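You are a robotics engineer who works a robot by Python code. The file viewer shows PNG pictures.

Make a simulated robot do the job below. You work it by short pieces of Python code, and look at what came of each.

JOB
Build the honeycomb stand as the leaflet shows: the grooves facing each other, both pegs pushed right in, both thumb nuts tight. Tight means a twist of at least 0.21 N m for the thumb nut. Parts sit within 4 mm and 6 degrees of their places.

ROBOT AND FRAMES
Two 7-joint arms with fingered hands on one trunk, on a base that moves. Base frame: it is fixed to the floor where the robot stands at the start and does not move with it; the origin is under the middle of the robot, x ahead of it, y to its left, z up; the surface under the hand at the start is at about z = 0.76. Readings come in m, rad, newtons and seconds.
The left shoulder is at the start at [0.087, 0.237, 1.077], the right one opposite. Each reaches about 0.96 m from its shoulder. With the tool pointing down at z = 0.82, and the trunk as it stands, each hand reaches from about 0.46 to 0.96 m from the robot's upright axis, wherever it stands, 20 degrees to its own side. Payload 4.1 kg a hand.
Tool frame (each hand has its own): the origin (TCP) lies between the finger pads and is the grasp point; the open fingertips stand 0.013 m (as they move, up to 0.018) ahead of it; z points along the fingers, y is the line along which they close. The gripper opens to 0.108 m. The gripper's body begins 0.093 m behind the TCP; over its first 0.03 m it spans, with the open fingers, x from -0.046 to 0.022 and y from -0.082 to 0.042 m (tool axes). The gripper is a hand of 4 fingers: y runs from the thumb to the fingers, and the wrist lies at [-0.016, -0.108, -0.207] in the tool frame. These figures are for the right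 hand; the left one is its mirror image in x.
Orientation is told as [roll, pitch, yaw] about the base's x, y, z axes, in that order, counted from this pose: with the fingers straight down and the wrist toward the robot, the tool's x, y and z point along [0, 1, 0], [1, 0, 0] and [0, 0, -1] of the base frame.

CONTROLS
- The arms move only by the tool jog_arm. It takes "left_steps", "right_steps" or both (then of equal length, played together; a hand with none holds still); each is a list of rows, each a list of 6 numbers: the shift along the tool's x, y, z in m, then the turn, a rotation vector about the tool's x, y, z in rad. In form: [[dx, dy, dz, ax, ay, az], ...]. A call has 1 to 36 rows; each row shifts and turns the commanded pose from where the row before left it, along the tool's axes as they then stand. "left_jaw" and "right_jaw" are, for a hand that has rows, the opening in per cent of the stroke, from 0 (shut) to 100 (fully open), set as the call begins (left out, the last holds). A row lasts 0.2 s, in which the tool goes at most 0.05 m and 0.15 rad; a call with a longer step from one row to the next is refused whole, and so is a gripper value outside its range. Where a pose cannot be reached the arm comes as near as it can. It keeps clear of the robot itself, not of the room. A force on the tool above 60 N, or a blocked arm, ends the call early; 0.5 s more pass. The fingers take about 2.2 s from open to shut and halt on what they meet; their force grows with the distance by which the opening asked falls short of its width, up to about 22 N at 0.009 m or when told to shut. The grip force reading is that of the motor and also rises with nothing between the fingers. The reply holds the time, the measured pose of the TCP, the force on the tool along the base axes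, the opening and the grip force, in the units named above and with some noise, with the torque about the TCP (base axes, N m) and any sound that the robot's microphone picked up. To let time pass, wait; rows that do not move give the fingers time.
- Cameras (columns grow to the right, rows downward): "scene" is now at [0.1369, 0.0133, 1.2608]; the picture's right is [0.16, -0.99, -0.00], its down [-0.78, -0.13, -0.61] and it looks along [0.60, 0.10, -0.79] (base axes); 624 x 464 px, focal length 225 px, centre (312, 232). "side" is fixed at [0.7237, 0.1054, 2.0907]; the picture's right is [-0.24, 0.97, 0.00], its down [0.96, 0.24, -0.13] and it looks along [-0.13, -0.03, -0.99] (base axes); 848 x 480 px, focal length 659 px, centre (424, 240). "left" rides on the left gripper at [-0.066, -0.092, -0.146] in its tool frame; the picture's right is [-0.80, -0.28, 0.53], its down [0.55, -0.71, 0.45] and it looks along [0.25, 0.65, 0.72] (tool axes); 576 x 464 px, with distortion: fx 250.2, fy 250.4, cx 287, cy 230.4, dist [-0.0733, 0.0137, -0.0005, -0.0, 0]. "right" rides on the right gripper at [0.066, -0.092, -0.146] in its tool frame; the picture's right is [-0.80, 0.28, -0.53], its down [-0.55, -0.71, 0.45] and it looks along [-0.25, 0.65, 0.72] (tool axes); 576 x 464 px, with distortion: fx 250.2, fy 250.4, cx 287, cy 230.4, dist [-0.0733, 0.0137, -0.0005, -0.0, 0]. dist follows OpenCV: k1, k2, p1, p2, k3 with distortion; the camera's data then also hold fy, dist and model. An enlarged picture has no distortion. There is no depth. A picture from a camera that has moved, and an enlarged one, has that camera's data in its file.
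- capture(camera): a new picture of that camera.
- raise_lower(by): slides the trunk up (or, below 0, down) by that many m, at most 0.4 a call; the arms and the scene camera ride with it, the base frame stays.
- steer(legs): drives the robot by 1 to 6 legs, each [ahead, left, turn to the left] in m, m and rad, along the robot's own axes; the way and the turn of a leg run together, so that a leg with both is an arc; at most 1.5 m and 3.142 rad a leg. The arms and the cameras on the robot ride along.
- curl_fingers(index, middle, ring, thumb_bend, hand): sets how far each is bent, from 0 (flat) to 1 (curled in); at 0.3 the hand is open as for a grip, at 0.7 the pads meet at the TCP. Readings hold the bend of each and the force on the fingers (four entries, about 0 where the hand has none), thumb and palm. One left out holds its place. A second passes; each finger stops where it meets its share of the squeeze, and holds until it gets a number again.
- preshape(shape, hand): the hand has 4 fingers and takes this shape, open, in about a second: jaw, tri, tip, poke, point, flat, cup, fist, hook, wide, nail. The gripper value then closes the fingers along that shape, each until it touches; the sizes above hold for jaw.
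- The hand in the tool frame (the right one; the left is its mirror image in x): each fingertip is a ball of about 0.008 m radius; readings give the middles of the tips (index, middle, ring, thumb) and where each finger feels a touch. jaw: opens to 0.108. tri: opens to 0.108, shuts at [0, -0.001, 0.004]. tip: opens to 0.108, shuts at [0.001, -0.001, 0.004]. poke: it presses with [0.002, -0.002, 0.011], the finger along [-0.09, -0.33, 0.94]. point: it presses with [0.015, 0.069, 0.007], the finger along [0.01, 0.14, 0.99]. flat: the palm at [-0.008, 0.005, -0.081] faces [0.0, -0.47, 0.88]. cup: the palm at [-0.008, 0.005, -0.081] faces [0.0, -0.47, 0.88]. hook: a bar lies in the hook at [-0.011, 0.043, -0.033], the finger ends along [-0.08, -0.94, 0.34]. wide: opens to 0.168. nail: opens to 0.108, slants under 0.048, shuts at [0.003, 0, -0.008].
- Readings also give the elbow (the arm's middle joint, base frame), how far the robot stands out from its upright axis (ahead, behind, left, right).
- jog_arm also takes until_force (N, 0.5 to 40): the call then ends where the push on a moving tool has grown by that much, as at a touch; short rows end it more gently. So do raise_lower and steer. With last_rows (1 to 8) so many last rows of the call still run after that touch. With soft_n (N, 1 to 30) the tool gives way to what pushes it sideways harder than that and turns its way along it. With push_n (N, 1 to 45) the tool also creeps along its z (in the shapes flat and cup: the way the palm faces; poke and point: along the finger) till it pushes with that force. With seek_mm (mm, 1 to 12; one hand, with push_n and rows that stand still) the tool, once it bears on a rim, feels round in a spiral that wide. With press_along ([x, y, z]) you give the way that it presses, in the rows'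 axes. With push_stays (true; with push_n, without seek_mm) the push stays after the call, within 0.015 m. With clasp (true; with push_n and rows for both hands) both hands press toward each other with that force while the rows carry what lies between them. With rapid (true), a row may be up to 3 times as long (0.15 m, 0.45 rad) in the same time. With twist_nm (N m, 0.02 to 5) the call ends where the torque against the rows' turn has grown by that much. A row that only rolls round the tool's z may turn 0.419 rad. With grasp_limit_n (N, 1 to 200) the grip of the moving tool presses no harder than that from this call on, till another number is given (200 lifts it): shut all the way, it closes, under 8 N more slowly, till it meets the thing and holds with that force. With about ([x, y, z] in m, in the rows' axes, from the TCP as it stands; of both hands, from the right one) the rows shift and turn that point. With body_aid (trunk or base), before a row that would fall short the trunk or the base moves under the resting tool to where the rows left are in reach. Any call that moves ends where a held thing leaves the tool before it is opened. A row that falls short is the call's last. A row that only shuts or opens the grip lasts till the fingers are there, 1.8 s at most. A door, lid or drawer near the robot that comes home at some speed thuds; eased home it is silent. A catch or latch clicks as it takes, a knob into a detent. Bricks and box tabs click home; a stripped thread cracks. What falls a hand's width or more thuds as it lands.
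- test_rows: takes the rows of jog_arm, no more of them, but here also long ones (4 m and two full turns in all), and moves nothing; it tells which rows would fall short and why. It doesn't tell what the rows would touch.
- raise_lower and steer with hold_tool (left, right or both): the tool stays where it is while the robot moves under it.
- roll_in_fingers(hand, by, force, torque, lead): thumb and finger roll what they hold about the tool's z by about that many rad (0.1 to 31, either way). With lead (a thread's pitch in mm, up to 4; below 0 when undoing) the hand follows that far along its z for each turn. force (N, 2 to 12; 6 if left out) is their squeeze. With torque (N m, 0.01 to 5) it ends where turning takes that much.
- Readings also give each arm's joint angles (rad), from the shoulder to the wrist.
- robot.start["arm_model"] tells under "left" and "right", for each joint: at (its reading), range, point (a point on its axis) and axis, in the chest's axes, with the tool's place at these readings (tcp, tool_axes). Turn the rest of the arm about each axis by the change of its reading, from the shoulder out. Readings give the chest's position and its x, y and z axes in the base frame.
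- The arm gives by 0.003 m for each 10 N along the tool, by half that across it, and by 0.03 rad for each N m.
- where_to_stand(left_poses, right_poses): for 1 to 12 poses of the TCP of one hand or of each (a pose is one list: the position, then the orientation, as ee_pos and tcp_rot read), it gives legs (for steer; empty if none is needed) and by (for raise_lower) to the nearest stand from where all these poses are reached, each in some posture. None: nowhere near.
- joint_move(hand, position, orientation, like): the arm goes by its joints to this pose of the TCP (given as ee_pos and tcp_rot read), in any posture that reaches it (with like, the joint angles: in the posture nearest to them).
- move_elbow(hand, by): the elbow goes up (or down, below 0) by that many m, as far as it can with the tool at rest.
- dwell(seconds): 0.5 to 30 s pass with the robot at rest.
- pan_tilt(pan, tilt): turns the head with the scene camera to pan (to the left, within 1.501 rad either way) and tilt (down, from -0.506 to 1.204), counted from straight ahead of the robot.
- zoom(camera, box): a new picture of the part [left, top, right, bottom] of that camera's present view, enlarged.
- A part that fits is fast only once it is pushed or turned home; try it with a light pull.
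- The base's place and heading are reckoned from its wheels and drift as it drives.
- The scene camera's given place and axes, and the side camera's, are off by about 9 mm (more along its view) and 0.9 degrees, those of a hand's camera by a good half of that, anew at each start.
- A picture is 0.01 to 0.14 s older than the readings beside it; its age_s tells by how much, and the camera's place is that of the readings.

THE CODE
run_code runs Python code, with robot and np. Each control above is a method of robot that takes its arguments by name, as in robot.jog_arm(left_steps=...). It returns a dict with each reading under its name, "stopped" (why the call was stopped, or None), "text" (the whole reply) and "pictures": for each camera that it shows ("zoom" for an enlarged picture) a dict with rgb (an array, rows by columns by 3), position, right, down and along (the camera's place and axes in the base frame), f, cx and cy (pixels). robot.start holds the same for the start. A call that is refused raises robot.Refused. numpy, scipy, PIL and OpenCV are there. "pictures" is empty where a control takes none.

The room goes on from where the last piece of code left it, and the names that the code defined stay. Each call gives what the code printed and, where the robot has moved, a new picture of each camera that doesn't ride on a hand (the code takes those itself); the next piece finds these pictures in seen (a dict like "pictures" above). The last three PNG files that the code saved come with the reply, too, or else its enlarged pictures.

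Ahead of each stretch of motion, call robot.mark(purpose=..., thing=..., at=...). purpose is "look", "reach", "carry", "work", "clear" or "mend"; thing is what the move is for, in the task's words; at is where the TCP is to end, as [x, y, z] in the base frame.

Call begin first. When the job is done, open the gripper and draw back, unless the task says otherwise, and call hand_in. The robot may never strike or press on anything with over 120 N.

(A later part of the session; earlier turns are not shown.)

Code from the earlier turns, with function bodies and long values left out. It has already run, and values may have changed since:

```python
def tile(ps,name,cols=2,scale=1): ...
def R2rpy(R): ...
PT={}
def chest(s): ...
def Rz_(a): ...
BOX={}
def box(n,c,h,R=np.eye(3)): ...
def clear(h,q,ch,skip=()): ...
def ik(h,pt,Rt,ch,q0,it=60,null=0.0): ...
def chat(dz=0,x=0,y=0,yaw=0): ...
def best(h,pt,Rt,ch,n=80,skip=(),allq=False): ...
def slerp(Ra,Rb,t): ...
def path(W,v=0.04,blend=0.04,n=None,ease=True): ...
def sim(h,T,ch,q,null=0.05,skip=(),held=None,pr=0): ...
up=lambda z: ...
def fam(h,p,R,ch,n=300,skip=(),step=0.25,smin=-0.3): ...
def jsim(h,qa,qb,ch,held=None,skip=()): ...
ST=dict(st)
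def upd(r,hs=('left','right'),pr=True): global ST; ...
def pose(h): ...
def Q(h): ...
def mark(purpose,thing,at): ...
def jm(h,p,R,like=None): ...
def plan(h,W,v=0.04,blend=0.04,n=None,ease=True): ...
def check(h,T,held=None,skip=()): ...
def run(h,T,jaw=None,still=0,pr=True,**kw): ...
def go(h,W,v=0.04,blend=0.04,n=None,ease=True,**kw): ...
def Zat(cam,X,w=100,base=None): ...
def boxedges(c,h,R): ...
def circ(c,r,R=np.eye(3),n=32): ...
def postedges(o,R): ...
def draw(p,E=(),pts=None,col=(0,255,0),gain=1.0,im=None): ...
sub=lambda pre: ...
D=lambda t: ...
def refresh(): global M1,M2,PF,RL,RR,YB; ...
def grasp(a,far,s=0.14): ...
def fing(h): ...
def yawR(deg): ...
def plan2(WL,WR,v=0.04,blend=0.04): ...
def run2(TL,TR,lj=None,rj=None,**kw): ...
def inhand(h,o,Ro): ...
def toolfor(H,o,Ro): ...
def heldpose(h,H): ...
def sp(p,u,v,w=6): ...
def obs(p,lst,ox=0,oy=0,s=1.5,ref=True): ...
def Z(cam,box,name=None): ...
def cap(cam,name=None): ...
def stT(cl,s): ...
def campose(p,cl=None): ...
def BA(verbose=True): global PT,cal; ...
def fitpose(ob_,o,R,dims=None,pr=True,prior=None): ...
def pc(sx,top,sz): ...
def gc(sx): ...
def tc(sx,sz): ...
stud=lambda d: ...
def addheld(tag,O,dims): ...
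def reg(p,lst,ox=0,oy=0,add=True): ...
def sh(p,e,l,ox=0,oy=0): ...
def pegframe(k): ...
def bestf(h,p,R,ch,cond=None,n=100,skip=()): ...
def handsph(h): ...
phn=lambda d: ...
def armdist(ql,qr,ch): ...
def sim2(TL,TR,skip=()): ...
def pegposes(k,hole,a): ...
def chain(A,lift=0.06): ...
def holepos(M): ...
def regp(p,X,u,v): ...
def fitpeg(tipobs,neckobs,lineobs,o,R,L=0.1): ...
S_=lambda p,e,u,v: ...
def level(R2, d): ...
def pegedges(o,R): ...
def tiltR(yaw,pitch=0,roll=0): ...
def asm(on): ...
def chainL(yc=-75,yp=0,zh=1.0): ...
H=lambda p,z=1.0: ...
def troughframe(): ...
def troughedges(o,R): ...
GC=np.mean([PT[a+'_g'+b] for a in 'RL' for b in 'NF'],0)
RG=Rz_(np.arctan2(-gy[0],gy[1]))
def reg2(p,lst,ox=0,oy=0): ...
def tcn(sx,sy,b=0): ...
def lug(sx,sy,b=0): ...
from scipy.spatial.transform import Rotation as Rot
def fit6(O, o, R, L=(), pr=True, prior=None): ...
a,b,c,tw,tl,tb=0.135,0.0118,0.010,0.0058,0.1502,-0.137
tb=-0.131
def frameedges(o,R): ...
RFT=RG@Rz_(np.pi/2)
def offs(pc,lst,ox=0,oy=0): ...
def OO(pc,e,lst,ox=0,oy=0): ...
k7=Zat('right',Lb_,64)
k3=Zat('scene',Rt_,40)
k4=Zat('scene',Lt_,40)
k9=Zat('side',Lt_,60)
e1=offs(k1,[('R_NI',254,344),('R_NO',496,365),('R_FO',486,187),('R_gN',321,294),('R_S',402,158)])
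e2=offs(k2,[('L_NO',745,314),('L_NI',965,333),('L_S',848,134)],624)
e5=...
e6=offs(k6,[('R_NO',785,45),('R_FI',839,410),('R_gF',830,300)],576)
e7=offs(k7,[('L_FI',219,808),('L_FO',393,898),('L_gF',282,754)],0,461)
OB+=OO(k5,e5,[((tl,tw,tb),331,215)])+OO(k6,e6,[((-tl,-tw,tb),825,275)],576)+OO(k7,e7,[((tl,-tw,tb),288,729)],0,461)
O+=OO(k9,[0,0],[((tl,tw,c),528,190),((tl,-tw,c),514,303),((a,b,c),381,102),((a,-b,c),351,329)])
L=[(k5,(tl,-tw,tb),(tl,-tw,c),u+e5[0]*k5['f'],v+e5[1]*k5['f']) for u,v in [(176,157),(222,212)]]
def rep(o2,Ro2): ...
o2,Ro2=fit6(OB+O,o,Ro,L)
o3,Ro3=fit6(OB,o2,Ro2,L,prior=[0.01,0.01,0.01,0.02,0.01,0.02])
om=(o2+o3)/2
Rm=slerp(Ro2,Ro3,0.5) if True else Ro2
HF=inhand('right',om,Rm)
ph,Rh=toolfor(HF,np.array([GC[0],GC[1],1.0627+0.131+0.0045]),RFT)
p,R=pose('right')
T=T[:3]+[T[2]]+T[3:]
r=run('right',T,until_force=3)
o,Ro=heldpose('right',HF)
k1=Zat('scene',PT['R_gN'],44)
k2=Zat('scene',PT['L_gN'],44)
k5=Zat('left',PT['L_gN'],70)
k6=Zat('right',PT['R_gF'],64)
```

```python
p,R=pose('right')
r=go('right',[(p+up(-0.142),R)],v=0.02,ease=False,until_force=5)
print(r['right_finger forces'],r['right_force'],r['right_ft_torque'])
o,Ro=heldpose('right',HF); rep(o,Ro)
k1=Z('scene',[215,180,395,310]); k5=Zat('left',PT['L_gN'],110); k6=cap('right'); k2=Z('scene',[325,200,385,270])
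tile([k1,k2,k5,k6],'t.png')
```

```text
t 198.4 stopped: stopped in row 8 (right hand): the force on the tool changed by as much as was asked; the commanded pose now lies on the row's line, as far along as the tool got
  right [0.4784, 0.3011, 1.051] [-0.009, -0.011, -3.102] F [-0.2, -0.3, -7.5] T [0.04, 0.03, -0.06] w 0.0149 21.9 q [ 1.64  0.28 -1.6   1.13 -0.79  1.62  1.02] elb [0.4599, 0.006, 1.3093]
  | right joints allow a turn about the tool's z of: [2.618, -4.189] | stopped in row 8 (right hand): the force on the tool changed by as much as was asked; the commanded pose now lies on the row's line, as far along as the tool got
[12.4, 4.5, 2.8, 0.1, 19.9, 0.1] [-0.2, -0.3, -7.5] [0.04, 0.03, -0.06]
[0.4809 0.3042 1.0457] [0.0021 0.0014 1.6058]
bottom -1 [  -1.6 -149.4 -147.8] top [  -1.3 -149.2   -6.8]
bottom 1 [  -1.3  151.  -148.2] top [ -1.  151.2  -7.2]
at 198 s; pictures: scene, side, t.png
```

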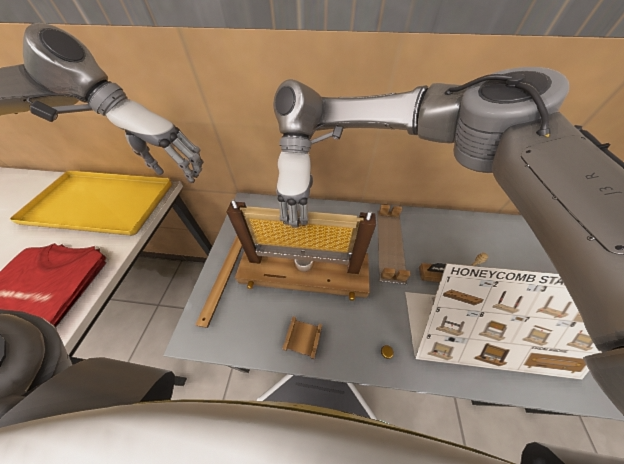

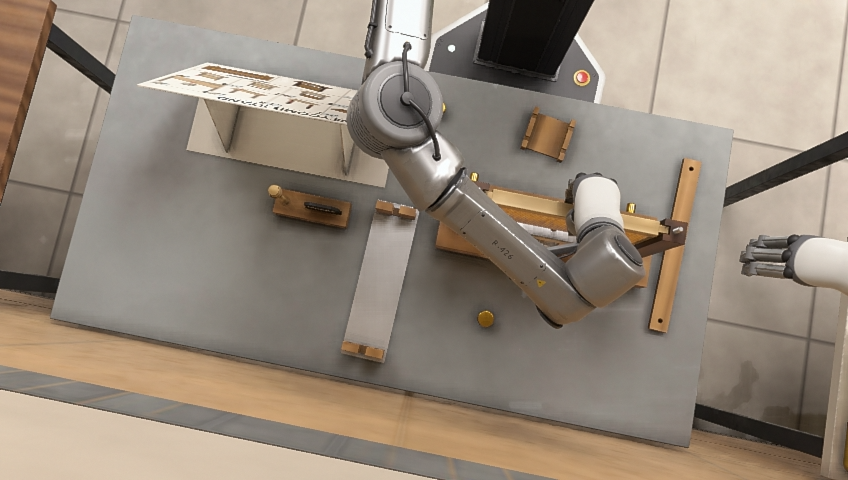

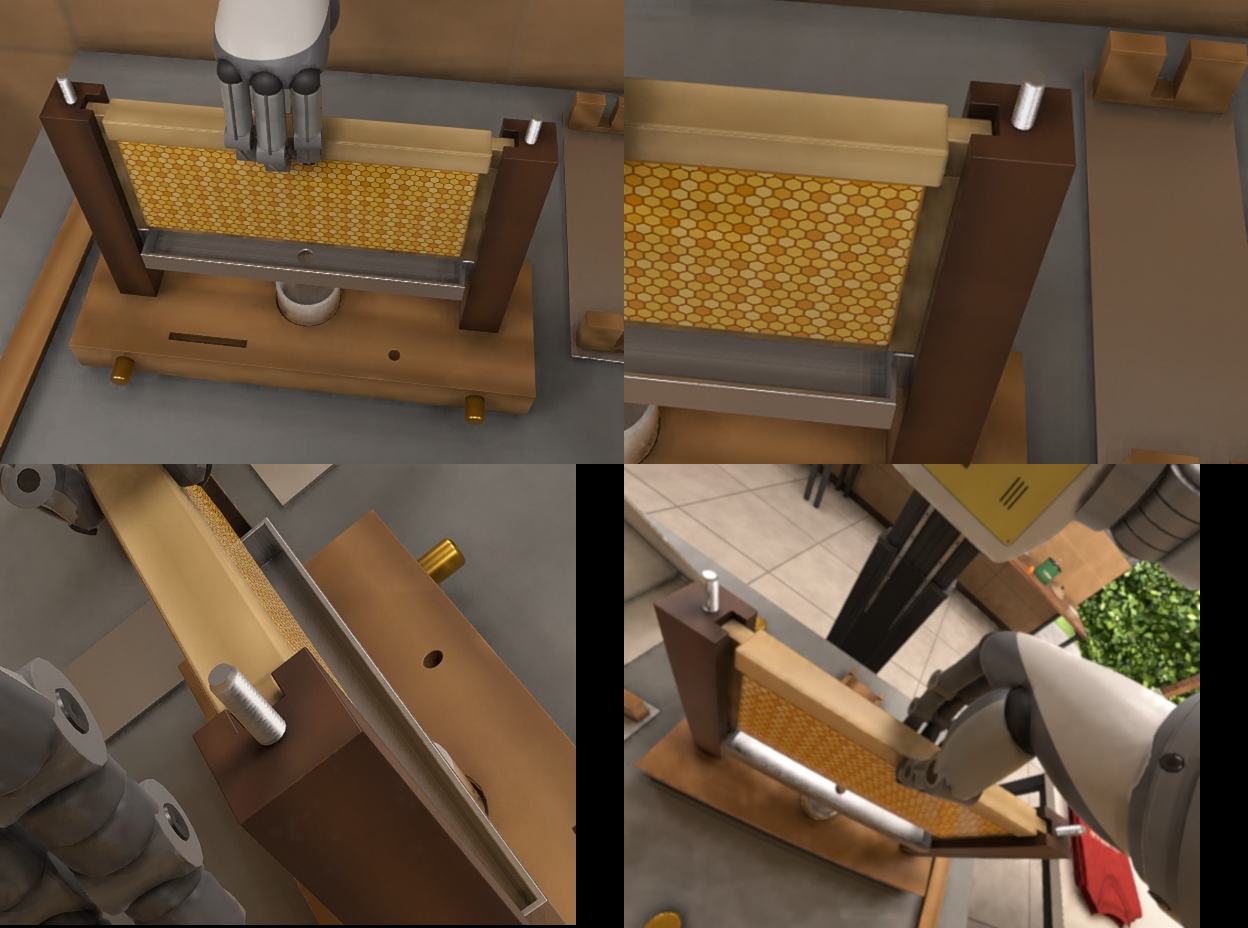

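```python
p,R=pose('right')
r=go('right',[(p+np.array([0.001,0,-0.004]),R)],n=2,ease=False,still=1)
print(r['right_force'],r['right_ft_torque'])
mark('clear','comb frame',p+up(0.08))
r=run('right',None,jaw=48,still=1)
print(r['right_finger forces'],r['right_force'])
asm(0)
for k in ('cup','frame'): BOX.pop(k,None)
box('comb',[GC[0],GC[1],0.97],[0.026,0.14,0.088],RG)
box('holder',[0.643,0.005,0.777],[0.152,0.04,0.016],Rz_(0.014))
ch=chest(ST)
N1=np.array([0.6704,0.2272,0.7755]); N2=np.array([0.2677,0.0352,0.7755])
for y in (60,75,90,105,120,135,150):
    s,q=best('right',N1,yawR(y),ch,n=60); print('nut1',y,round(s,2),q.round(2),clear('right',q,ch))
```

```text
t 199.5 stopped: None
  right [0.4793, 0.3023, 1.0514] [-0.009, -0.011, -3.102] F [0.3, -0.9, 1.3] T [0.0, 0.01, -0.01] w 0.0155 21.6 q [ 1.64  0.28 -1.6   1.12 -0.79  1.62  1.01] elb [0.4616, 0.0118, 1.3098]
  | right joints allow a turn about the tool's z of: [2.618, -4.189]
[0.3, -0.9, 1.3] [0.0, 0.01, -0.01]
t 202.2 stopped: None
  right [0.4789, 0.3022, 1.0519] [-0.009, -0.011, -3.102] F [0.4, -0.6, -0.2] T [0.04, 0.0, 0.01] w 0.0509 0.0 q [ 1.64  0.28 -1.6   1.12 -0.79  1.62  1.01] elb [0.4616, 0.0118, 1.3098]
  | right joints allow a turn about the tool's z of: [2.618, -4.189]
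[0.0, 0.0, 0.0, 0.0, 0.1, 0.0] [0.4, -0.6, -0.2]
nut1 60 0.27 [ 1.34  0.37 -2.16  1.03 -0.08  0.15  1.83] (np.float64(0.026707041745770235), 'comb', 16)
nut1 75 0.37 [ 1.41  0.3  -1.96  1.05  2.46 -0.34 -0.9 ] (np.float64(0.03689660551649193), 'postR', 10)
nut1 90 0.43 [ 1.26  0.28 -1.61  0.88  2.21 -0.7  -1.14] (np.float64(0.0434113890032304), 'postR', 9)
nut1 105 0.23 [ 1.15  0.11 -1.13  0.54  1.85 -1.13 -1.46] (np.float64(0.02304499734224573), 'postR', 8)
Traceback (most recent call last):
  File "code130", line 14, in <module>
    s,q=best('right',N1,yawR(y),ch,n=60); print('nut1',y,round(s,2),q.round(2),clear('right',q,ch))
                                                                    ^^^^^^^
AttributeError: 'NoneType' object has no attribute 'round'
at 202 s; pictures: scene, side
```

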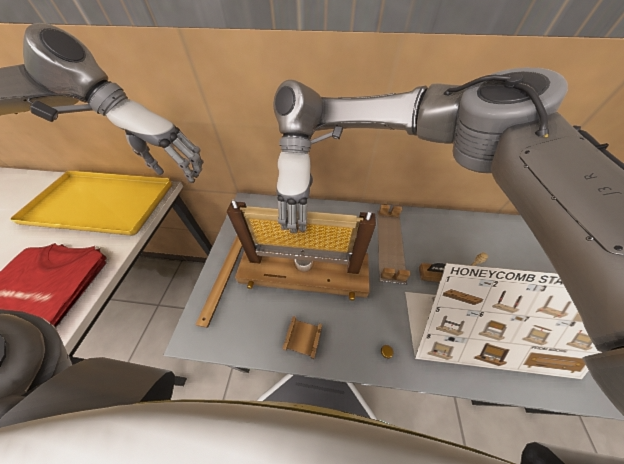

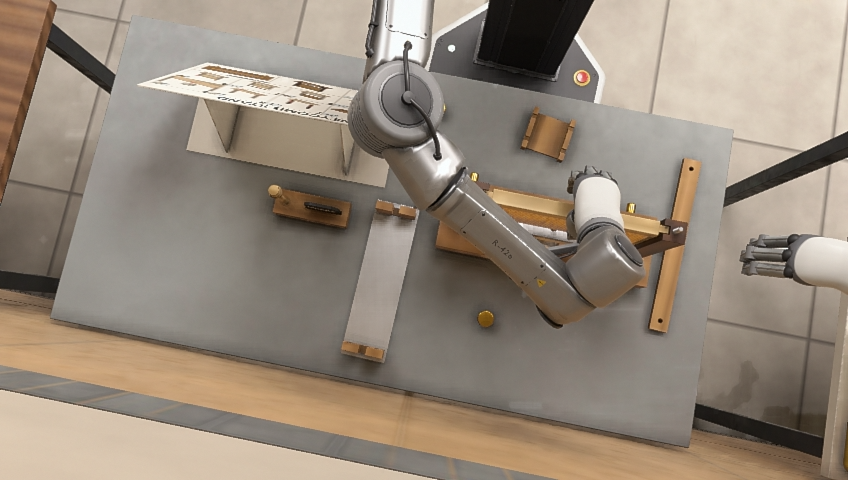

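```python
box('topbar',[GC[0],GC[1],1.0687],[0.018,0.18,0.006],RG)
print(ch, chat(0.21,-0.013,0.199,-0.006))
def bq(h,p,R,c,n=25,skip=()):
    s,q=best(h,p,R,c,n=n,skip=skip)
    return (round(float(s),2) if q is not None else None)
SR=np.array([0.4874,0.1435,1.095]); SL=np.array([0.4765,0.4632,1.095])
import time
t0=time.time()
for (x,y) in [(-0.013,0.199),(-0.013,0.08),(-0.08,0.08)]:
    c=chat(0.21,x,y,0)
    print('stand',x,y)
    print(' R nut1',[(a_,bq('right',N1,yawR(a_),c)) for a_ in (45,60,75,90,105)])
    print(' R nut2',[(a_,bq('right',N2,yawR(a_),c)) for a_ in (30,60,120,150,180,-150,-120,-90)])
    print(' L nut2',[(a_,bq('left',N2,yawR(a_),c)) for a_ in (-30,-60,-90,-120,-150,180)])
    print(' R SR',[(a_,bq('right',SR,yawR(a_),c,skip=('postRs','topbar'))) for a_ in (30,60,90,120,150)])
    print(' R SL',[(a_,bq('right',SL,yawR(a_),c,skip=('postLs','topbar'))) for a_ in (30,60,90,120,150)])
    print(time.time()-t0)
```

```text
(array([-0.0074,  0.1993,  1.2748]), array([[ 1.    ,  0.0019,  0.0042],
       [-0.0019,  1.    ,  0.0024],
       [-0.0042, -0.0024,  1.    ]])) (array([-0.0084,  0.199 ,  1.278 ]), array([[ 1.   ,  0.006,  0.   ],
       [-0.006,  1.   , -0.   ],
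       [-0.   ,  0.   ,  1.   ]]))
stand -0.013 0.199
 R nut1 [(45, 0.16), (60, 0.27), (75, 0.39), (90, 0.37), (105, 0.13)]
 R nut2 [(30, -0.01), (60, 0.34), (120, -0.2), (150, -0.27), (180, -0.16), (-150, 0.26), (-120, 0.01), (-90, 0.03)]
 L nut2 [(-30, -0.17), (-60, -0.11), (-90, 0.32), (-120, 0.39), (-150, 0.39), (180, -0.06)]
 R SR [(30, 0.36), (60, 0.13), (90, 0.48), (120, 0.48), (150, 0.67)]
 R SL [(30, 0.6), (60, 0.67), (90, 0.7), (120, 0.61), (150, 0.41)]
1.893164873123169
stand -0.013 0.08
 R nut1 [(45, 0.18), (60, 0.27), (75, 0.13), (90, None), (105, None)]
 R nut2 [(30, -0.4), (60, 0.01), (120, -0.2), (150, -0.27), (180, -0.3), (-150, 0.39), (-120, 0.3), (-90, 0.39)]
 L nut2 [(-30, -0.18), (-60, 0.05), (-90, 0.23), (-120, 0.36), (-150, 0.16), (180, -0.06)]
 R SR [(30, 0.55), (60, 0.44), (90, 0.4), (120, 0.61), (150, 0.57)]
 R SL [(30, 0.23), (60, 0.38), (90, 0.38), (120, 0.19), (150, None)]
3.6636555194854736
stand -0.08 0.08
 R nut1 [(45, None), (60, None), (75, None), (90, None), (105, None)]
 R nut2 [(30, 0.0), (60, 0.34), (120, -0.2), (150, -0.27), (180, -0.16), (-150, 0.39), (-120, 0.34), (-90, 0.41)]
 L nut2 [(-30, 0.38), (-60, 0.43), (-90, 0.38), (-120, 0.39), (-150, 0.42), (180, -0.06)]
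 R SR [(30, 0.57), (60, 0.45), (90, 0.7), (120, 0.77), (150, 0.57)]
 R SL [(30, 0.22), (60, 0.05), (90, 0.22), (120, None), (150, None)]
5.34945821762085
at 202 s; pictures: none, as the robot has not moved
```

```python
for a_ in (70,80,90):
    print('nut1',a_); fam('right',N1,yawR(a_),ch)
print('nut2 60'); fam('right',N2,yawR(60),ch)
print('nut2 50'); fam('right',N2,yawR(50),ch)
print('nut2 L-120'); fam('left',N2,yawR(-120),ch)
print('nut2 L-150'); fam('left',N2,yawR(-150),ch)
```

```text
nut1 70
   0.36 [ 1.28  0.36 -2.05  0.89 -0.25  0.36  1.77] elb [ 0.44 -0.07  1.17] 0.036 ('comb', 16)
   0.33 [ 1.14  0.36 -1.67  0.78 -0.84  0.52  2.05] elb [ 0.43 -0.08  1.13] 0.033 ('leaf', 6)
   0.32 [ 1.37  0.34 -2.24  1.01  0.25  0.27  1.43] elb [ 0.45 -0.05  1.2 ] 0.036 ('comb', 16)
   0.25 [ 1.45  0.29 -2.05  1.1   2.45 -0.23 -0.76] elb [ 0.46 -0.02  1.23] 0.025 ('topbar', 9)
   0.21 [ 1.44  0.3  -2.36  1.12  0.76  0.23  1.05] elb [ 0.46 -0.04  1.22] 0.036 ('comb', 16)
   0.19 [ 1.29  0.39 -1.8   1.19  1.75 -0.33 -0.3 ] elb [ 0.45 -0.07  1.18] 0.019 ('comb', 14)
   0.12 [ 1.56  0.13 -2.41  0.85 -2.74 -0.39 -1.51] elb [0.45 0.04 1.24] 0.036 ('comb', 16)
   0.08 [ 0.71 -0.16  0.34  0.86 -2.79  1.27  1.85] elb [0.32 0.04 1.  ] 0.019 ('postR', 9)
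   0.05 [ 1.53 -0.34  2.45  0.74 -1.15 -0.96 -1.77] elb [0.4  0.16 1.2 ] 0.005 ('topbar', 8)
nut1 80
   0.49 [ 1.27  0.32 -2.07  0.79 -0.15  0.53  1.56] elb [ 0.44 -0.05  1.16] 0.05 ('comb', 16)
   0.35 [ 1.24  0.35 -1.64  1.06  1.98 -0.53 -0.77] elb [ 0.44 -0.06  1.17] 0.035 ('topbar', 9)
   0.26 [ 1.13  0.31 -1.64  0.66 -0.76  0.68  1.79] elb [ 0.42 -0.06  1.12] 0.026 ('leaf', 6)
   0.17 [ 1.41  0.27 -2.39  0.94  0.48  0.45  1.2 ] elb [ 0.45 -0.03  1.2 ] 0.05 ('comb', 16)
   0.17 [ 1.42  0.26 -1.99  0.93  2.7  -0.45 -1.17] elb [ 0.45 -0.01  1.21] 0.039 ('topbar', 9)
   0.1 [ 1.53  0.08 -2.47  0.71 -2.71 -0.59 -1.63] elb [0.45 0.05 1.23] 0.047 ('topbar', 8)
   0.08 [ 1.49 -0.28  2.49  0.6  -1.29 -1.02 -1.82] elb [0.41 0.14 1.19] 0.009 ('topbar', 8)
   0.04 [ 0.79 -0.16  0.45  0.74 -2.83  1.33  1.65] elb [0.34 0.05 1.02] 0.017 ('postR', 8)
   -0.12 [ 1.    0.27 -1.16  0.61 -1.3   0.84  1.88] elb [ 0.4  -0.06  1.09] -0.012 ('leaf', 6)
nut1 90
   0.4 [ 1.26  0.28 -1.61  0.88  2.21 -0.7  -1.14] elb [ 0.44 -0.04  1.17] 0.04 ('topbar', 9)
   0.35 [ 1.28  0.25 -2.17  0.65 -0.01  0.71  1.37] elb [ 0.44 -0.03  1.16] 0.061 ('table', 21)
   0.23 [ 1.16  0.25 -1.76  0.53 -0.53  0.82  1.53] elb [ 0.42 -0.04  1.12] 0.029 ('leaf', 5)
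   0.15 [ 0.88 -0.09  0.36  0.53 -2.7   1.33  1.51] elb [0.37 0.03 1.05] 0.015 ('leaf', 5)
   0.12 [ 1.06  0.28 -1.18  0.93  1.68 -0.9  -0.99] elb [ 0.42 -0.05  1.11] 0.012 ('leaf', 5)
   0.09 [ 1.39  0.2  -1.97  0.75  2.78 -0.67 -1.41] elb [0.45 0.01 1.2 ] 0.045 ('topbar', 8)
   0.04 [ 1.41  0.2  -2.52  0.79  0.54  0.66  1.12] elb [ 0.45 -0.01  1.19] 0.061 ('table', 21)
   0.04 [ 1.06  0.21 -1.3   0.45 -1.04  0.94  1.61] elb [ 0.41 -0.03  1.1 ] 0.004 ('leaf', 5)
   0.03 [ 1.43 -0.22  2.53  0.41 -1.45 -1.08 -1.83] elb [0.41 0.11 1.17] 0.004 ('postRs', 7)
nut2 60
   0.33 [-0.38  0.57 -0.25  2.18 -2.29  1.13  2.4 ] elb [-0.06 -0.24  0.97] 0.036 ('leaf', 20)
   0.28 [ 0.92  1.07 -2.27  2.24 -0.64 -0.69  1.6 ] elb [ 0.3  -0.33  1.17] 0.036 ('leaf', 20)
   0.21 [ 0.53  1.15 -1.82  2.3  -0.34 -0.64  1.08] elb [ 0.2  -0.37  1.13] 0.036 ('leaf', 20)
   0.2 [ 0.4   1.15 -1.25  2.27 -2.66  0.65 -2.77] elb [ 0.18 -0.37  1.12] 0.036 ('leaf', 14)
   0.14 [ 0.11  1.09 -1.32  2.37  0.03 -0.72  0.52] elb [ 0.1  -0.37  1.08] 0.036 ('leaf', 20)
   0.1 [-0.23  0.85 -0.86  2.41  0.33 -0.93 -0.02] elb [-0.01 -0.31  1.01] 0.024 ('body', 14)
   0.09 [-0.51  0.09 -0.28  2.42  0.48 -1.5  -0.84] elb [-0.11 -0.06  0.93] 0.009 ('body', 9)
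   0.08 [ 1.32  0.74 -2.41  2.41  2.78  0.97 -1.36] elb [ 0.42 -0.2   1.23] 0.036 ('leaf', 20)
   0.06 [-0.49  0.03  0.11  2.19 -2.41  1.51  1.92] elb [-0.1  -0.05  0.92] 0.006 ('body', 5)
nut2 50
   0.23 [ 0.79  1.08 -2.17  2.28 -0.58 -0.83  1.59] elb [ 0.27 -0.34  1.15] 0.023 ('body', 16)
   0.23 [-0.49  0.36 -0.11  2.22 -2.41  1.2   2.37] elb [-0.11 -0.16  0.95] 0.023 ('body', 16)
   0.18 [ 0.34  1.13 -1.64  2.33 -0.33 -0.77  1.07] elb [ 0.16 -0.37  1.1 ] 0.023 ('body', 16)
   0.16 [ 0.13  1.08 -0.96  2.3  -2.7   0.78 -2.78] elb [ 0.11 -0.36  1.08] 0.023 ('body', 16)
   0.13 [-0.06  1.   -1.16  2.38 -0.04 -0.83  0.55] elb [ 0.05 -0.35  1.05] 0.023 ('body', 16)
   0.12 [-0.29  0.79 -0.45  2.24 -2.46  0.93  2.88] elb [-0.02 -0.3   1.  ] 0.023 ('body', 16)
   0.05 [-0.49  0.43 -0.54  2.43  0.33 -1.17 -0.33] elb [-0.11 -0.18  0.95] 0.005 ('body', 14)
   0.02 [ 1.38  0.52 -2.55  2.44  2.78  1.25 -1.04] elb [ 0.44 -0.13  1.22] 0.023 ('body', 16)
nut2 L-120
   0.39 [ 0.71  0.23 -1.48  1.93  0.92 -1.05 -0.36] elb [0.32 0.46 0.99] 0.039 ('leaf', 21)
   0.28 [ 1.73 -0.12 -2.2   1.59 -2.3  -0.06 -2.46] elb [0.42 0.25 1.28] 0.037 ('topbar', 9)
   0.2 [ 1.84 -0.2  -2.26  1.86  2.56  0.29 -0.94] elb [0.4  0.21 1.31] 0.039 ('leaf', 21)
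   0.16 [ 1.82 -0.21 -2.37  1.54 -1.8  -0.25 -2.84] elb [0.4  0.22 1.29] 0.03 ('topbar', 10)
   0.12 [ 0.38  0.07 -0.94  1.59 -2.25  1.39  2.12] elb [0.22 0.43 0.92] 0.012 ('comb', 14)
   0.09 [ 0.86  0.22 -1.45  1.56 -1.87  0.88  2.42] elb [0.36 0.45 1.03] 0.009 ('postR', 14)
   0.07 [ 1.44  0.11 -2.22  1.82  0.29 -0.18  0.89] elb [0.45 0.36 1.2 ] 0.007 ('topbar', 7)
   0.05 [ 1.73 -0.11 -2.15  1.68 -2.81  0.04 -1.96] elb [0.42 0.25 1.28] 0.039 ('leaf', 21)
   -0.07 [ 1.49  0.06 -2.26  1.66 -0.5  -0.01  1.73] elb [0.44 0.34 1.21] -0.007 ('topbar', 8)
nut2 L-150
   0.42 [ 0.7   0.1  -1.32  1.77  1.23 -1.38 -0.99] elb [0.32 0.41 0.98] 0.042 ('leaf', 20)
   0.38 [ 1.56 -0.02 -2.03  1.75  2.05 -0.36 -1.07] elb [0.44 0.3  1.24] 0.042 ('leaf', 20)
   0.24 [ 1.71 -0.13 -2.11  1.66  2.62 -0.29 -1.52] elb [0.42 0.25 1.27] 0.042 ('leaf', 20)
   0.15 [ 1.72 -0.13 -2.42  1.67  0.57  0.29  0.47] elb [0.42 0.25 1.27] 0.024 ('comb', 9)
   0.08 [ 1.86 -0.29 -2.26  1.47 -2.78 -0.41 -2.23] elb [0.38 0.19 1.3 ] 0.025 ('leaf', 12)
   0.07 [ 1.9  -0.29 -2.5   1.75  1.23  0.42 -0.01] elb [0.38 0.19 1.31] 0.042 ('leaf', 20)
   0.01 [ 0.88  0.11 -1.43  1.36 -1.62  1.16  1.79] elb [0.36 0.4  1.03] 0.001 ('postR', 14)
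   -0.01 [ 0.34 -0.14 -0.76  1.41 -2.35  1.79  1.53] elb [0.2  0.36 0.92] -0.001 ('postR', 14)
   -0.11 [ 1.56 -0.04 -2.3   1.52 -0.19  0.37  1.1 ] elb [0.43 0.3  1.23] -0.011 ('comb', 9)
at 202 s; pictures: none, as the robot has not moved
```

```python
for (x,y) in [(-0.11,0.199),(-0.13,0.15)]:
    c=chat(0.21,x,y,0)
    print('=== stand',x,y)
    for h,a_ in [('right',45),('right',60),('left',-45),('left',-75)]:
        print('nut2',h,a_); fam(h,N2,yawR(a_),c,n=120,smin=0.15)
    for h,a_ in [('left',-45),('left',-75),('right',60)]:
        print('SL',h,a_); fam(h,SL,yawR(a_),c,n=120,smin=0.3,skip=('postLs','topbar'))
```

```text
=== stand -0.11 0.199
nut2 right 45
   0.36 [ 0.93  1.06 -2.09  2.15 -0.4  -0.71  1.66] elb [ 0.21 -0.33  1.18] 0.039 ('leaf', 20)
   0.3 [ 0.48  1.08 -1.55  2.21 -0.09 -0.74  1.07] elb [ 0.11 -0.35  1.1 ] 0.039 ('leaf', 20)
   0.28 [ 0.38  1.05 -1.05  2.12 -2.59  0.75 -2.68] elb [ 0.1  -0.35  1.09] 0.039 ('leaf', 20)
   0.27 [-0.18  0.54 -0.26  2.07 -2.43  1.12  2.73] elb [-0.08 -0.23  0.95] 0.039 ('leaf', 20)
   0.25 [ 0.06  0.89 -1.01  2.26  0.21 -0.89  0.48] elb [-0.   -0.32  1.02] 0.039 ('leaf', 20)
   0.24 [-0.21  0.52 -0.58  2.28  0.36 -1.15 -0.07] elb [-0.09 -0.21  0.94] 0.039 ('leaf', 20)
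nut2 right 60
   0.36 [ 0.87  1.1  -1.98  2.12 -0.28 -0.47  1.31] elb [ 0.19 -0.34  1.18] 0.036 ('leaf', 20)
   0.36 [-0.03  0.74 -0.46  1.98 -2.19  1.    2.6 ] elb [-0.02 -0.29  0.99] 0.036 ('leaf', 20)
   0.36 [-0.22  0.19  0.03  2.   -2.38  1.46  2.11] elb [-0.09 -0.11  0.9 ] 0.036 ('leaf', 20)
   0.32 [ 0.8   1.1  -1.53  2.05 -2.51  0.47 -2.68] elb [ 0.18 -0.34  1.17] 0.036 ('leaf', 20)
   0.32 [ 0.56  1.11 -1.58  2.2   0.1  -0.56  0.76] elb [ 0.12 -0.36  1.13] 0.036 ('leaf', 20)
   0.26 [ 0.19  0.98 -1.09  2.25  0.44 -0.78  0.24] elb [ 0.04 -0.34  1.05] 0.036 ('leaf', 20)
   0.26 [-0.23  0.22 -0.3   2.25  0.56 -1.46 -0.65] elb [-0.1  -0.11  0.91] 0.036 ('leaf', 20)
   0.22 [ 1.18  0.98 -2.35  2.03 -0.69 -0.49  1.93] elb [ 0.26 -0.29  1.23] 0.036 ('leaf', 20)
nut2 left -45
   0.48 [ 0.7   0.21 -1.62  1.84  0.06 -1.22  1.17] elb [0.22 0.46 0.99] 0.048 ('leaf', 21)
   0.44 [ 1.28  0.14 -2.12  1.86  0.15 -1.05  1.92] elb [0.33 0.39 1.15] 0.048 ('leaf', 21)
   0.19 [ 1.65 -0.1  -2.1   1.72 -2.67  0.89 -1.08] elb [0.32 0.26 1.26] 0.048 ('leaf', 21)
nut2 left -75
   0.4 [ 0.48  0.19 -1.29  1.85  0.38 -1.11  0.22] elb [0.15 0.47 0.95] 0.04 ('leaf', 21)
   0.4 [ 1.03  0.29 -1.84  1.84  0.3  -0.76  0.99] elb [0.3  0.46 1.09] 0.04 ('leaf', 21)
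   0.4 [ 1.2   0.24 -1.71  1.63 -2.43  0.63 -2.43] elb [0.33 0.43 1.14] 0.04 ('leaf', 21)
   0.4 [ 1.32  0.21 -2.14  1.79  0.07 -0.59  1.55] elb [0.35 0.41 1.17] 0.04 ('leaf', 21)
   0.22 [ 1.5   0.11 -1.98  1.66 -2.64  0.51 -1.83] elb [0.35 0.35 1.23] 0.04 ('leaf', 21)
   0.15 [ 1.6   0.03 -2.41  1.7  -0.32 -0.49  2.31] elb [0.35 0.32 1.25] 0.04 ('leaf', 21)
SL left -45
   0.36 [ 1.85  1.41 -2.16  1.82 -0.92  0.44  2.64] elb [0.17 0.74 1.44] 0.077 ('postL', 21)
   0.35 [ 0.61  0.98 -0.27  2.16  1.27 -1.47  0.15] elb [0.17 0.73 1.13] 0.077 ('postL', 21)
   0.33 [ 1.99  1.4  -2.23  2.18  1.49 -0.36  0.36] elb [0.16 0.73 1.46] 0.077 ('postL', 21)
   0.33 [ 1.1   1.44 -1.08  2.19  1.44 -0.85  0.28] elb [0.15 0.78 1.32] 0.077 ('postL', 21)
   0.32 [ 1.51  1.48 -1.61  2.19  1.47 -0.63  0.32] elb [0.15 0.76 1.39] 0.077 ('postL', 21)
SL left -75
   0.77 [ 1.45  1.38 -1.64  1.64 -0.76  0.86  2.02] elb [0.19 0.75 1.37] 0.077 ('postL', 21)
   0.77 [ 1.11  1.32 -1.12  1.6  -1.03  1.06  2.19] elb [0.19 0.76 1.3 ] 0.077 ('postL', 21)
   0.6 [ 0.8   1.08 -0.5   1.56 -1.38  1.4   2.32] elb [0.2  0.74 1.19] 0.077 ('postL', 21)
   0.56 [ 1.56  1.4  -1.57  1.96  2.17 -0.79 -0.68] elb [0.18 0.74 1.4 ] 0.077 ('postL', 21)
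   0.55 [ 0.76  1.09 -0.41  1.97  1.71 -1.4  -0.43] elb [0.19 0.74 1.19] 0.077 ('postL', 21)
   0.54 [ 1.18  1.37 -1.07  1.97  1.97 -0.98 -0.55] elb [0.18 0.76 1.32] 0.077 ('postL', 21)
   0.32 [ 1.98  1.3  -2.12  1.89  2.54 -0.63 -0.98] elb [0.2  0.7  1.47] 0.077 ('postL', 21)
SL right 60
   0.66 [ 1.76  0.26 -1.55  1.56  1.29 -0.77  0.8 ] elb [0.36 0.03 1.36] 0.077 ('postL', 21)
   0.5 [ 1.36  0.1  -1.04  1.52  0.97 -1.26  0.54] elb [0.35 0.04 1.21] 0.077 ('postL', 21)
   0.44 [ 2.23  0.13 -2.12  1.55  1.74 -0.18  0.87] elb [0.28 0.12 1.49] 0.077 ('postL', 21)
   0.38 [ 2.33  0.04 -2.19  1.47  2.46 -0.14  0.29] elb [0.25 0.16 1.51] 0.077 ('postL', 21)
=== stand -0.13 0.15
nut2 right 45
   0.39 [ 1.06  0.9  -2.17  2.12 -0.33 -0.78  1.76] elb [ 0.24 -0.32  1.18] 0.039 ('leaf', 20)
   0.33 [ 0.51  0.94 -1.51  2.19  0.   -0.85  1.01] elb [ 0.11 -0.37  1.07] 0.039 ('leaf', 20)
   0.3 [ 0.12  0.74 -1.01  2.21  0.2  -1.01  0.46] elb [ 0.   -0.33  0.98] 0.039 ('leaf', 20)
   0.3 [-0.15  0.36 -0.61  2.22  0.28 -1.24 -0.09] elb [-0.09 -0.21  0.91] 0.039 ('leaf', 20)
   0.25 [-0.21  0.13 -0.09  2.05 -2.61  1.34  2.45] elb [-0.11 -0.14  0.9 ] 0.039 ('leaf', 20)
   0.19 [ 0.61  0.95 -1.25  2.09 -2.68  0.81 -2.46] elb [ 0.15 -0.36  1.1 ] 0.039 ('leaf', 20)
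nut2 right 60
   0.36 [ 0.8   0.99 -1.82  2.13 -0.02 -0.59  1.07] elb [ 0.18 -0.36  1.14] 0.036 ('leaf', 20)
   0.36 [-0.01  0.53 -0.39  1.96 -2.32  1.16  2.57] elb [-0.03 -0.27  0.94] 0.036 ('leaf', 20)
   0.36 [ 1.11  0.92 -2.19  2.05 -0.39 -0.53  1.64] elb [ 0.24 -0.33  1.2 ] 0.036 ('leaf', 20)
   0.35 [ 0.85  0.98 -1.52  2.01 -2.52  0.56 -2.62] elb [ 0.2  -0.35  1.15] 0.036 ('leaf', 20)
   0.32 [ 0.43  0.93 -1.34  2.19  0.31 -0.76  0.51] elb [ 0.09 -0.37  1.06] 0.036 ('leaf', 20)
   0.31 [-0.11  0.35 -0.54  2.2   0.51 -1.32 -0.39] elb [-0.08 -0.21  0.91] 0.036 ('leaf', 20)
nut2 left -45
   0.48 [ 0.52  0.3  -1.44  1.91  0.04 -1.21  0.92] elb [0.15 0.46 0.96] 0.048 ('leaf', 21)
   0.48 [ 1.07  0.33 -1.96  1.92  0.09 -1.07  1.64] elb [0.29 0.43 1.1 ] 0.048 ('leaf', 21)
   0.27 [ 1.42  0.19 -2.29  1.91  0.05 -0.96  2.16] elb [0.33 0.34 1.21] 0.048 ('leaf', 21)
nut2 left -75
   0.4 [ 0.85  0.42 -1.65  1.91  0.39 -0.81  0.67] elb [0.24 0.48 1.05] 0.04 ('leaf', 21)
   0.4 [ 1.24  0.37 -2.08  1.85  0.09 -0.57  1.37] elb [0.32 0.43 1.16] 0.04 ('leaf', 21)
   0.4 [ 0.47  0.3  -1.23  1.92  0.45 -1.09  0.15] elb [0.13 0.46 0.95] 0.04 ('leaf', 21)
   0.4 [ 1.13  0.39 -1.65  1.68 -2.37  0.61 -2.6 ] elb [0.31 0.44 1.13] 0.04 ('leaf', 21)
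   0.33 [ 0.28  0.15 -0.71  1.7  -2.54  1.22  2.64] elb [0.08 0.42 0.92] 0.04 ('leaf', 21)
   0.25 [ 1.43  0.27 -1.95  1.72 -2.62  0.48 -1.99] elb [0.34 0.36 1.22] 0.04 ('leaf', 21)
   0.23 [ 1.48  0.24 -2.34  1.77 -0.28 -0.47  2.03] elb [0.34 0.36 1.23] 0.04 ('leaf', 21)
SL left -45
   0.47 [ 0.6   1.06 -0.26  2.04  1.36 -1.4   0.02] elb [0.14 0.7  1.15] 0.077 ('postL', 21)
   0.45 [ 0.88  1.4  -0.78  2.06  1.54 -0.98  0.08] elb [0.12 0.73 1.28] 0.077 ('postL', 21)
   0.45 [ 1.89  1.46 -2.09  2.06  1.8  -0.45  0.  ] elb [0.13 0.69 1.45] 0.077 ('postL', 21)
   0.4 [ 1.81  1.45 -2.16  1.72 -0.74  0.49  2.39] elb [0.14 0.7  1.43] 0.077 ('postL', 21)
   0.34 [ 1.29  1.47 -1.42  1.68 -1.13  0.75  2.66] elb [0.13 0.72 1.35] 0.077 ('postL', 21)
SL left -75
   0.77 [ 1.1   1.33 -1.14  1.47 -0.95  1.12  2.03] elb [0.16 0.71 1.3 ] 0.077 ('postL', 21)
   0.72 [ 1.55  1.39 -1.85  1.53 -0.58  0.9   1.8 ] elb [0.17 0.7  1.38] 0.077 ('postL', 21)
   0.69 [ 1.23  1.4  -1.15  1.82  2.1  -1.02 -0.74] elb [0.15 0.71 1.34] 0.077 ('postL', 21)
   0.65 [ 0.81  1.19 -0.5   1.83  1.82 -1.35 -0.59] elb [0.16 0.71 1.22] 0.077 ('postL', 21)
   0.61 [ 0.82  1.15 -0.57  1.42 -1.28  1.4   2.16] elb [0.17 0.7  1.21] 0.077 ('postL', 21)
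   0.43 [ 1.75  1.38 -1.85  1.78  2.43 -0.81 -0.98] elb [0.17 0.68 1.43] 0.077 ('postL', 21)
SL right 60
   0.5 [ 1.7   0.1  -1.42  1.3   1.32 -0.87  0.63] elb [0.33 0.04 1.32] 0.077 ('postL', 21)
at 202 s; pictures: none, as the robot has not moved
```

```python
BOX.pop('topbar')
pR,RR=pose('right'); pL,RL=pose('left')
Rn=yawR(80)
WR=[(pR+up(0.06),RR),(np.array([0.58,0.26,1.125]),yawR(150)),(np.array([0.665,0.225,1.02]),yawR(100)),(N1+up(0.075),Rn)]
T=plan('right',WR); q1,o=sim('right',T,ch,Q('right'),null=0,pr=1); print(o)
q2,o=sim('right',path([(N1+up(0.075),Rn),(N1,Rn)]),ch,q1,null=0); print(q2.round(2),o)
for seed in ([1.27,0.32,-2.07,0.79,-0.15,0.53,1.56],):
    qn,ok=ik('right',N1,Rn,ch,np.array(seed)); qh,o=sim('right',path([(N1,Rn),(N1+up(0.075),Rn)]),ch,qn,null=0); print(qh.round(2),o)
    qa,o=sim('right',plan('right',[(pR+up(0.07),RR)]),ch,Q('right'),null=0)
    print(jsim('right',qa,qh,ch))
```

```text
0 [0.48 0.3  1.05] [ 1.64  0.26 -1.61  1.08 -0.79  1.64  0.99] [0.46 0.02 1.31] 0.039 ('comb', 21)
1 [0.48 0.3  1.06] [ 1.65  0.27 -1.6   1.09 -0.78  1.65  1.  ] [0.46 0.02 1.31] 0.051 ('comb', 21)
2 [0.48 0.3  1.09] [ 1.68  0.29 -1.58  1.09 -0.76  1.68  1.02] [0.46 0.01 1.33] 0.078 ('comb', 21)
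3 [0.5  0.29 1.11] [ 1.7   0.32 -1.57  1.06 -0.72  1.69  1.07] [0.46 0.   1.34] 0.101 ('comb', 21)
4 [0.52 0.29 1.12] [ 1.69  0.35 -1.57  1.03 -0.71  1.67  1.12] [ 0.46 -0.01  1.34] 0.104 ('comb', 21)
5 [0.54 0.28 1.12] [ 1.68  0.37 -1.58  0.99 -0.69  1.65  1.17] [ 0.46 -0.02  1.34] 0.097 ('wall', 14)
6 [0.56 0.27 1.12] [ 1.68  0.39 -1.58  0.95 -0.67  1.62  1.21] [ 0.46 -0.02  1.34] 0.084 ('wall', 14)
7 [0.58 0.26 1.12] [ 1.67  0.41 -1.58  0.91 -0.66  1.59  1.27] [ 0.46 -0.03  1.34] 0.075 ('wall', 14)
8 [0.59 0.26 1.11] [ 1.64  0.43 -1.59  0.91 -0.66  1.54  1.33] [ 0.46 -0.04  1.33] 0.069 ('wall', 14)
9 [0.6  0.25 1.1 ] [ 1.62  0.45 -1.59  0.92 -0.66  1.46  1.39] [ 0.46 -0.05  1.32] 0.068 ('wall', 14)
10 [0.61 0.25 1.08] [ 1.59  0.47 -1.6   0.93 -0.66  1.39  1.46] [ 0.46 -0.06  1.31] 0.067 ('wall', 14)
11 [0.62 0.24 1.07] [ 1.57  0.49 -1.6   0.94 -0.66  1.32  1.52] [ 0.46 -0.07  1.31] 0.067 ('wall', 14)
12 [0.63 0.24 1.06] [ 1.55  0.5  -1.61  0.95 -0.67  1.24  1.59] [ 0.46 -0.08  1.3 ] 0.068 ('wall', 14)
13 [0.65 0.23 1.04] [ 1.53  0.52 -1.62  0.96 -0.67  1.16  1.66] [ 0.46 -0.09  1.29] 0.069 ('wall', 14)
14 [0.66 0.23 1.03] [ 1.51  0.53 -1.63  0.96 -0.68  1.08  1.73] [ 0.46 -0.1   1.29] 0.071 ('wall', 14)
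15 [0.66 0.23 1.  ] [ 1.47  0.53 -1.64  0.98 -0.69  0.98  1.8 ] [ 0.46 -0.1   1.27] 0.077 ('wall', 14)
16 [0.67 0.23 0.96] [ 1.42  0.52 -1.66  0.98 -0.71  0.88  1.85] [ 0.45 -0.1   1.25] 0.083 ('postR', 16)
17 [0.67 0.23 0.93] [ 1.37  0.5  -1.68  0.97 -0.73  0.8   1.89] [ 0.45 -0.1   1.23] 0.065 ('comb', 16)
18 [0.67 0.23 0.89] [ 1.33  0.48 -1.7   0.94 -0.74  0.71  1.92] [ 0.45 -0.1   1.21] 0.057 ('comb', 16)
19 [0.67 0.23 0.86] [ 1.29  0.45 -1.71  0.92 -0.74  0.66  1.94] [ 0.45 -0.1   1.19] 0.052 ('comb', 16)
20 [0.67 0.23 0.85] [ 1.27  0.44 -1.72  0.9  -0.74  0.64  1.95] [ 0.44 -0.09  1.19] 0.05 ('comb', 16)
{'n': 21, 'bad': [], 'clear': (0.039, 'comb', 21, 0), 'margin': 0.32, 'held': (9,)}
[ 1.14  0.32 -1.69  0.68 -0.7   0.66  1.77] {'n': 5, 'bad': [], 'clear': (0.03, 'leaf', 6, 4), 'margin': 0.64, 'held': (9,)}
[ 1.43  0.43 -2.09  1.01 -0.19  0.48  1.67] {'n': 5, 'bad': [], 'clear': (0.05, 'comb', 16, 4), 'margin': 0.48, 'held': (9,)}
{'clear': (0.015, 'comb', 21, np.float64(0.46)), 'dev': np.float64(0.046), 'lo': array([0.48, 0.23, 0.85]), 'hi': array([0.67, 0.32, 1.12]), 'held': 9}
at 202 s; pictures: none, as the robot has not moved
```

```python
hb1,hb2=PT['barh1'],PT['barh2']; BARC=(hb1+hb2)/2; yb=np.arctan2(*(hb1-hb2)[[1,0]]); print(BARC,yb,np.linalg.norm(hb1-hb2))
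Rb=yawR(np.degrees(yb)-90)
pb=np.array([BARC[0]-0.002,BARC[1]-0.001,0.775])
WR=[(pR+up(0.06),RR),(np.array([0.57,0.265,1.125]),yawR(155)),(np.array([0.63,0.24,1.09]),yawR(130))]
WL=[(np.array([0.45,0.582,0.97]),Rb),(pb+up(0.065),Rb)]
TL,TR=plan2(WL,WR); qq=sim2(TL,TR)
mark('reach','top bar',pb+up(0.065))
r=run2(TL,TR,lj=47)
ch=chest(ST)
qh,ok=ik('right',N1+up(0.075),Rn,ch,np.array([1.43,0.43,-2.09,1.01,-0.19,0.48,1.67])); print(qh.round(2),jsim('right',Q('right'),qh,ch))
```

```text
[0.4337 0.5695 0.7736] -0.01613474259885009 0.32004165550229247
arm-arm 0.177
left {'n': 12, 'bad': [], 'clear': (0.039, 'postL', 21, 11), 'margin': 0.7, 'held': (9,)} [ 0.74  1.42 -1.48  1.64 -0.75  0.75  1.29] [0.21 0.8  1.24]
right {'n': 12, 'bad': [], 'clear': (0.039, 'comb', 21, 0), 'margin': 0.32, 'held': (9,)} [ 1.6   0.45 -1.6   0.84 -0.64  1.44  1.43] [ 0.46 -0.05  1.31]
every row is in reach
t 204.9 stopped: None
  left [0.4318, 0.5684, 0.8396] [0.001, -0.003, -1.591] F [0.0, -0.1, -0.1] T [0.01, 0.0, -0.02] w 0.0507 0.0 q [ 0.74  1.44 -1.48  1.66 -0.75  0.74  1.28] elb [0.2015, 0.7959, 1.2458]
  right [0.6308, 0.2387, 1.0853] [0.002, -0.008, 2.268] F [0.5, 0.5, 0.4] T [-0.02, 0.0, 0.0] w 0.0513 0.2 q [ 1.59  0.46 -1.58  0.86 -0.66  1.43  1.44] elb [0.4615, -0.0608, 1.3086]
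  | left joints allow a turn about the tool's z of: [4.363, -3.316] | right joints allow a turn about the tool's z of: [1.571, -0.698]
[ 1.43  0.44 -2.09  1.02 -0.19  0.48  1.68] {'clear': (0.05, 'comb', 16, np.float64(1.0)), 'dev': np.float64(0.027), 'lo': array([0.63, 0.23, 0.85]), 'hi': array([0.67, 0.26, 1.09]), 'held': 9}
at 205 s; pictures: scene, side
```

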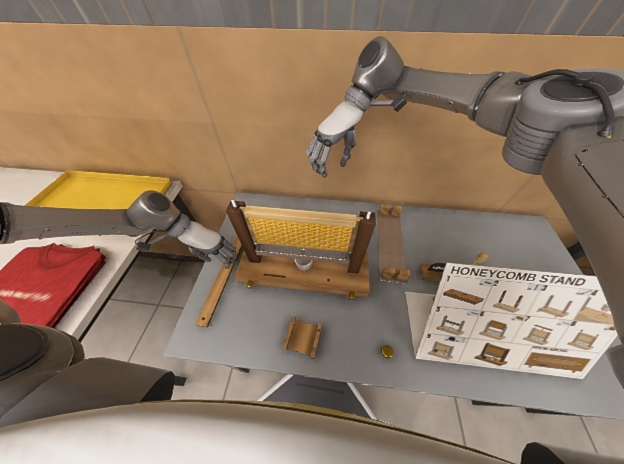

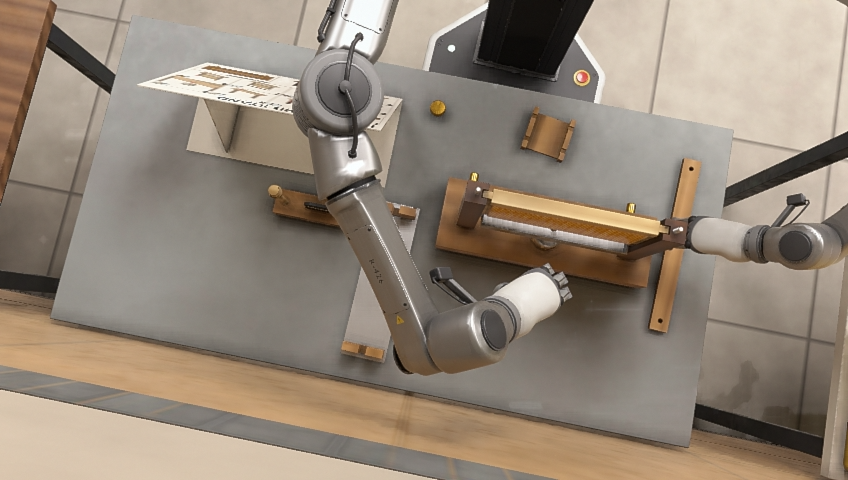

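```python
mark('reach','thumb nut',N1+up(0.075))
r=robot.preshape(shape='tip',hand='right'); upd(r,('right',))
r=jm('right',N1+up(0.075),Rn,like=qh)
print(r['right_fingertips'],r['right_bend'])
a1=cap('right'); a2=Zat('right',N1,90); b1=cap('left')
def baredges(o,R):
    E=list(boxedges(o,np.array([0.18,0.018,0.006]),R))
    for s in (-1,1): E+=list(circ(o+R@np.array([s*0.16,0,0.006]),0.005,R))
    return E
b2=draw(Z('left',[130,130,576,464]),baredges(BARC+up(-0.006),Rz_(yb)))
tile([a1,draw(a2,circ(np.array([N1[0],N1[1],0.777]),0.015)),b1,b2],'t.png')
```

```text
t 205.8 stopped: None
  right [0.6307, 0.239, 1.0854] [0.0, -0.008, 2.269] F [-0.9, -0.3, -0.5] T [0.02, -0.04, -0.01] w 0.1047 0.1 q [ 1.59  0.46 -1.58  0.86 -0.66  1.43  1.44] elb [0.4615, -0.0608, 1.3086]
t 208.0 stopped: None
  right [0.6708, 0.2262, 0.8513] [0.0, 0.005, 1.397] F [-0.2, 0.7, 0.0] T [0.0, 0.03, -0.01] w 0.1047 0.0 q [ 1.43  0.44 -2.07  1.03 -0.24  0.48  1.71] elb [0.4578, -0.0833, 1.2328]
[[-0.0002, 0.0607, 0.0023], [-0.0095, -0.0033, -0.051], [-0.0271, -0.0074, -0.06], [-0.0071, -0.0604, 0.0019]] [0.3, 0.93, 0.95, 0.32]
at 208 s; pictures: scene, side, t.png
```

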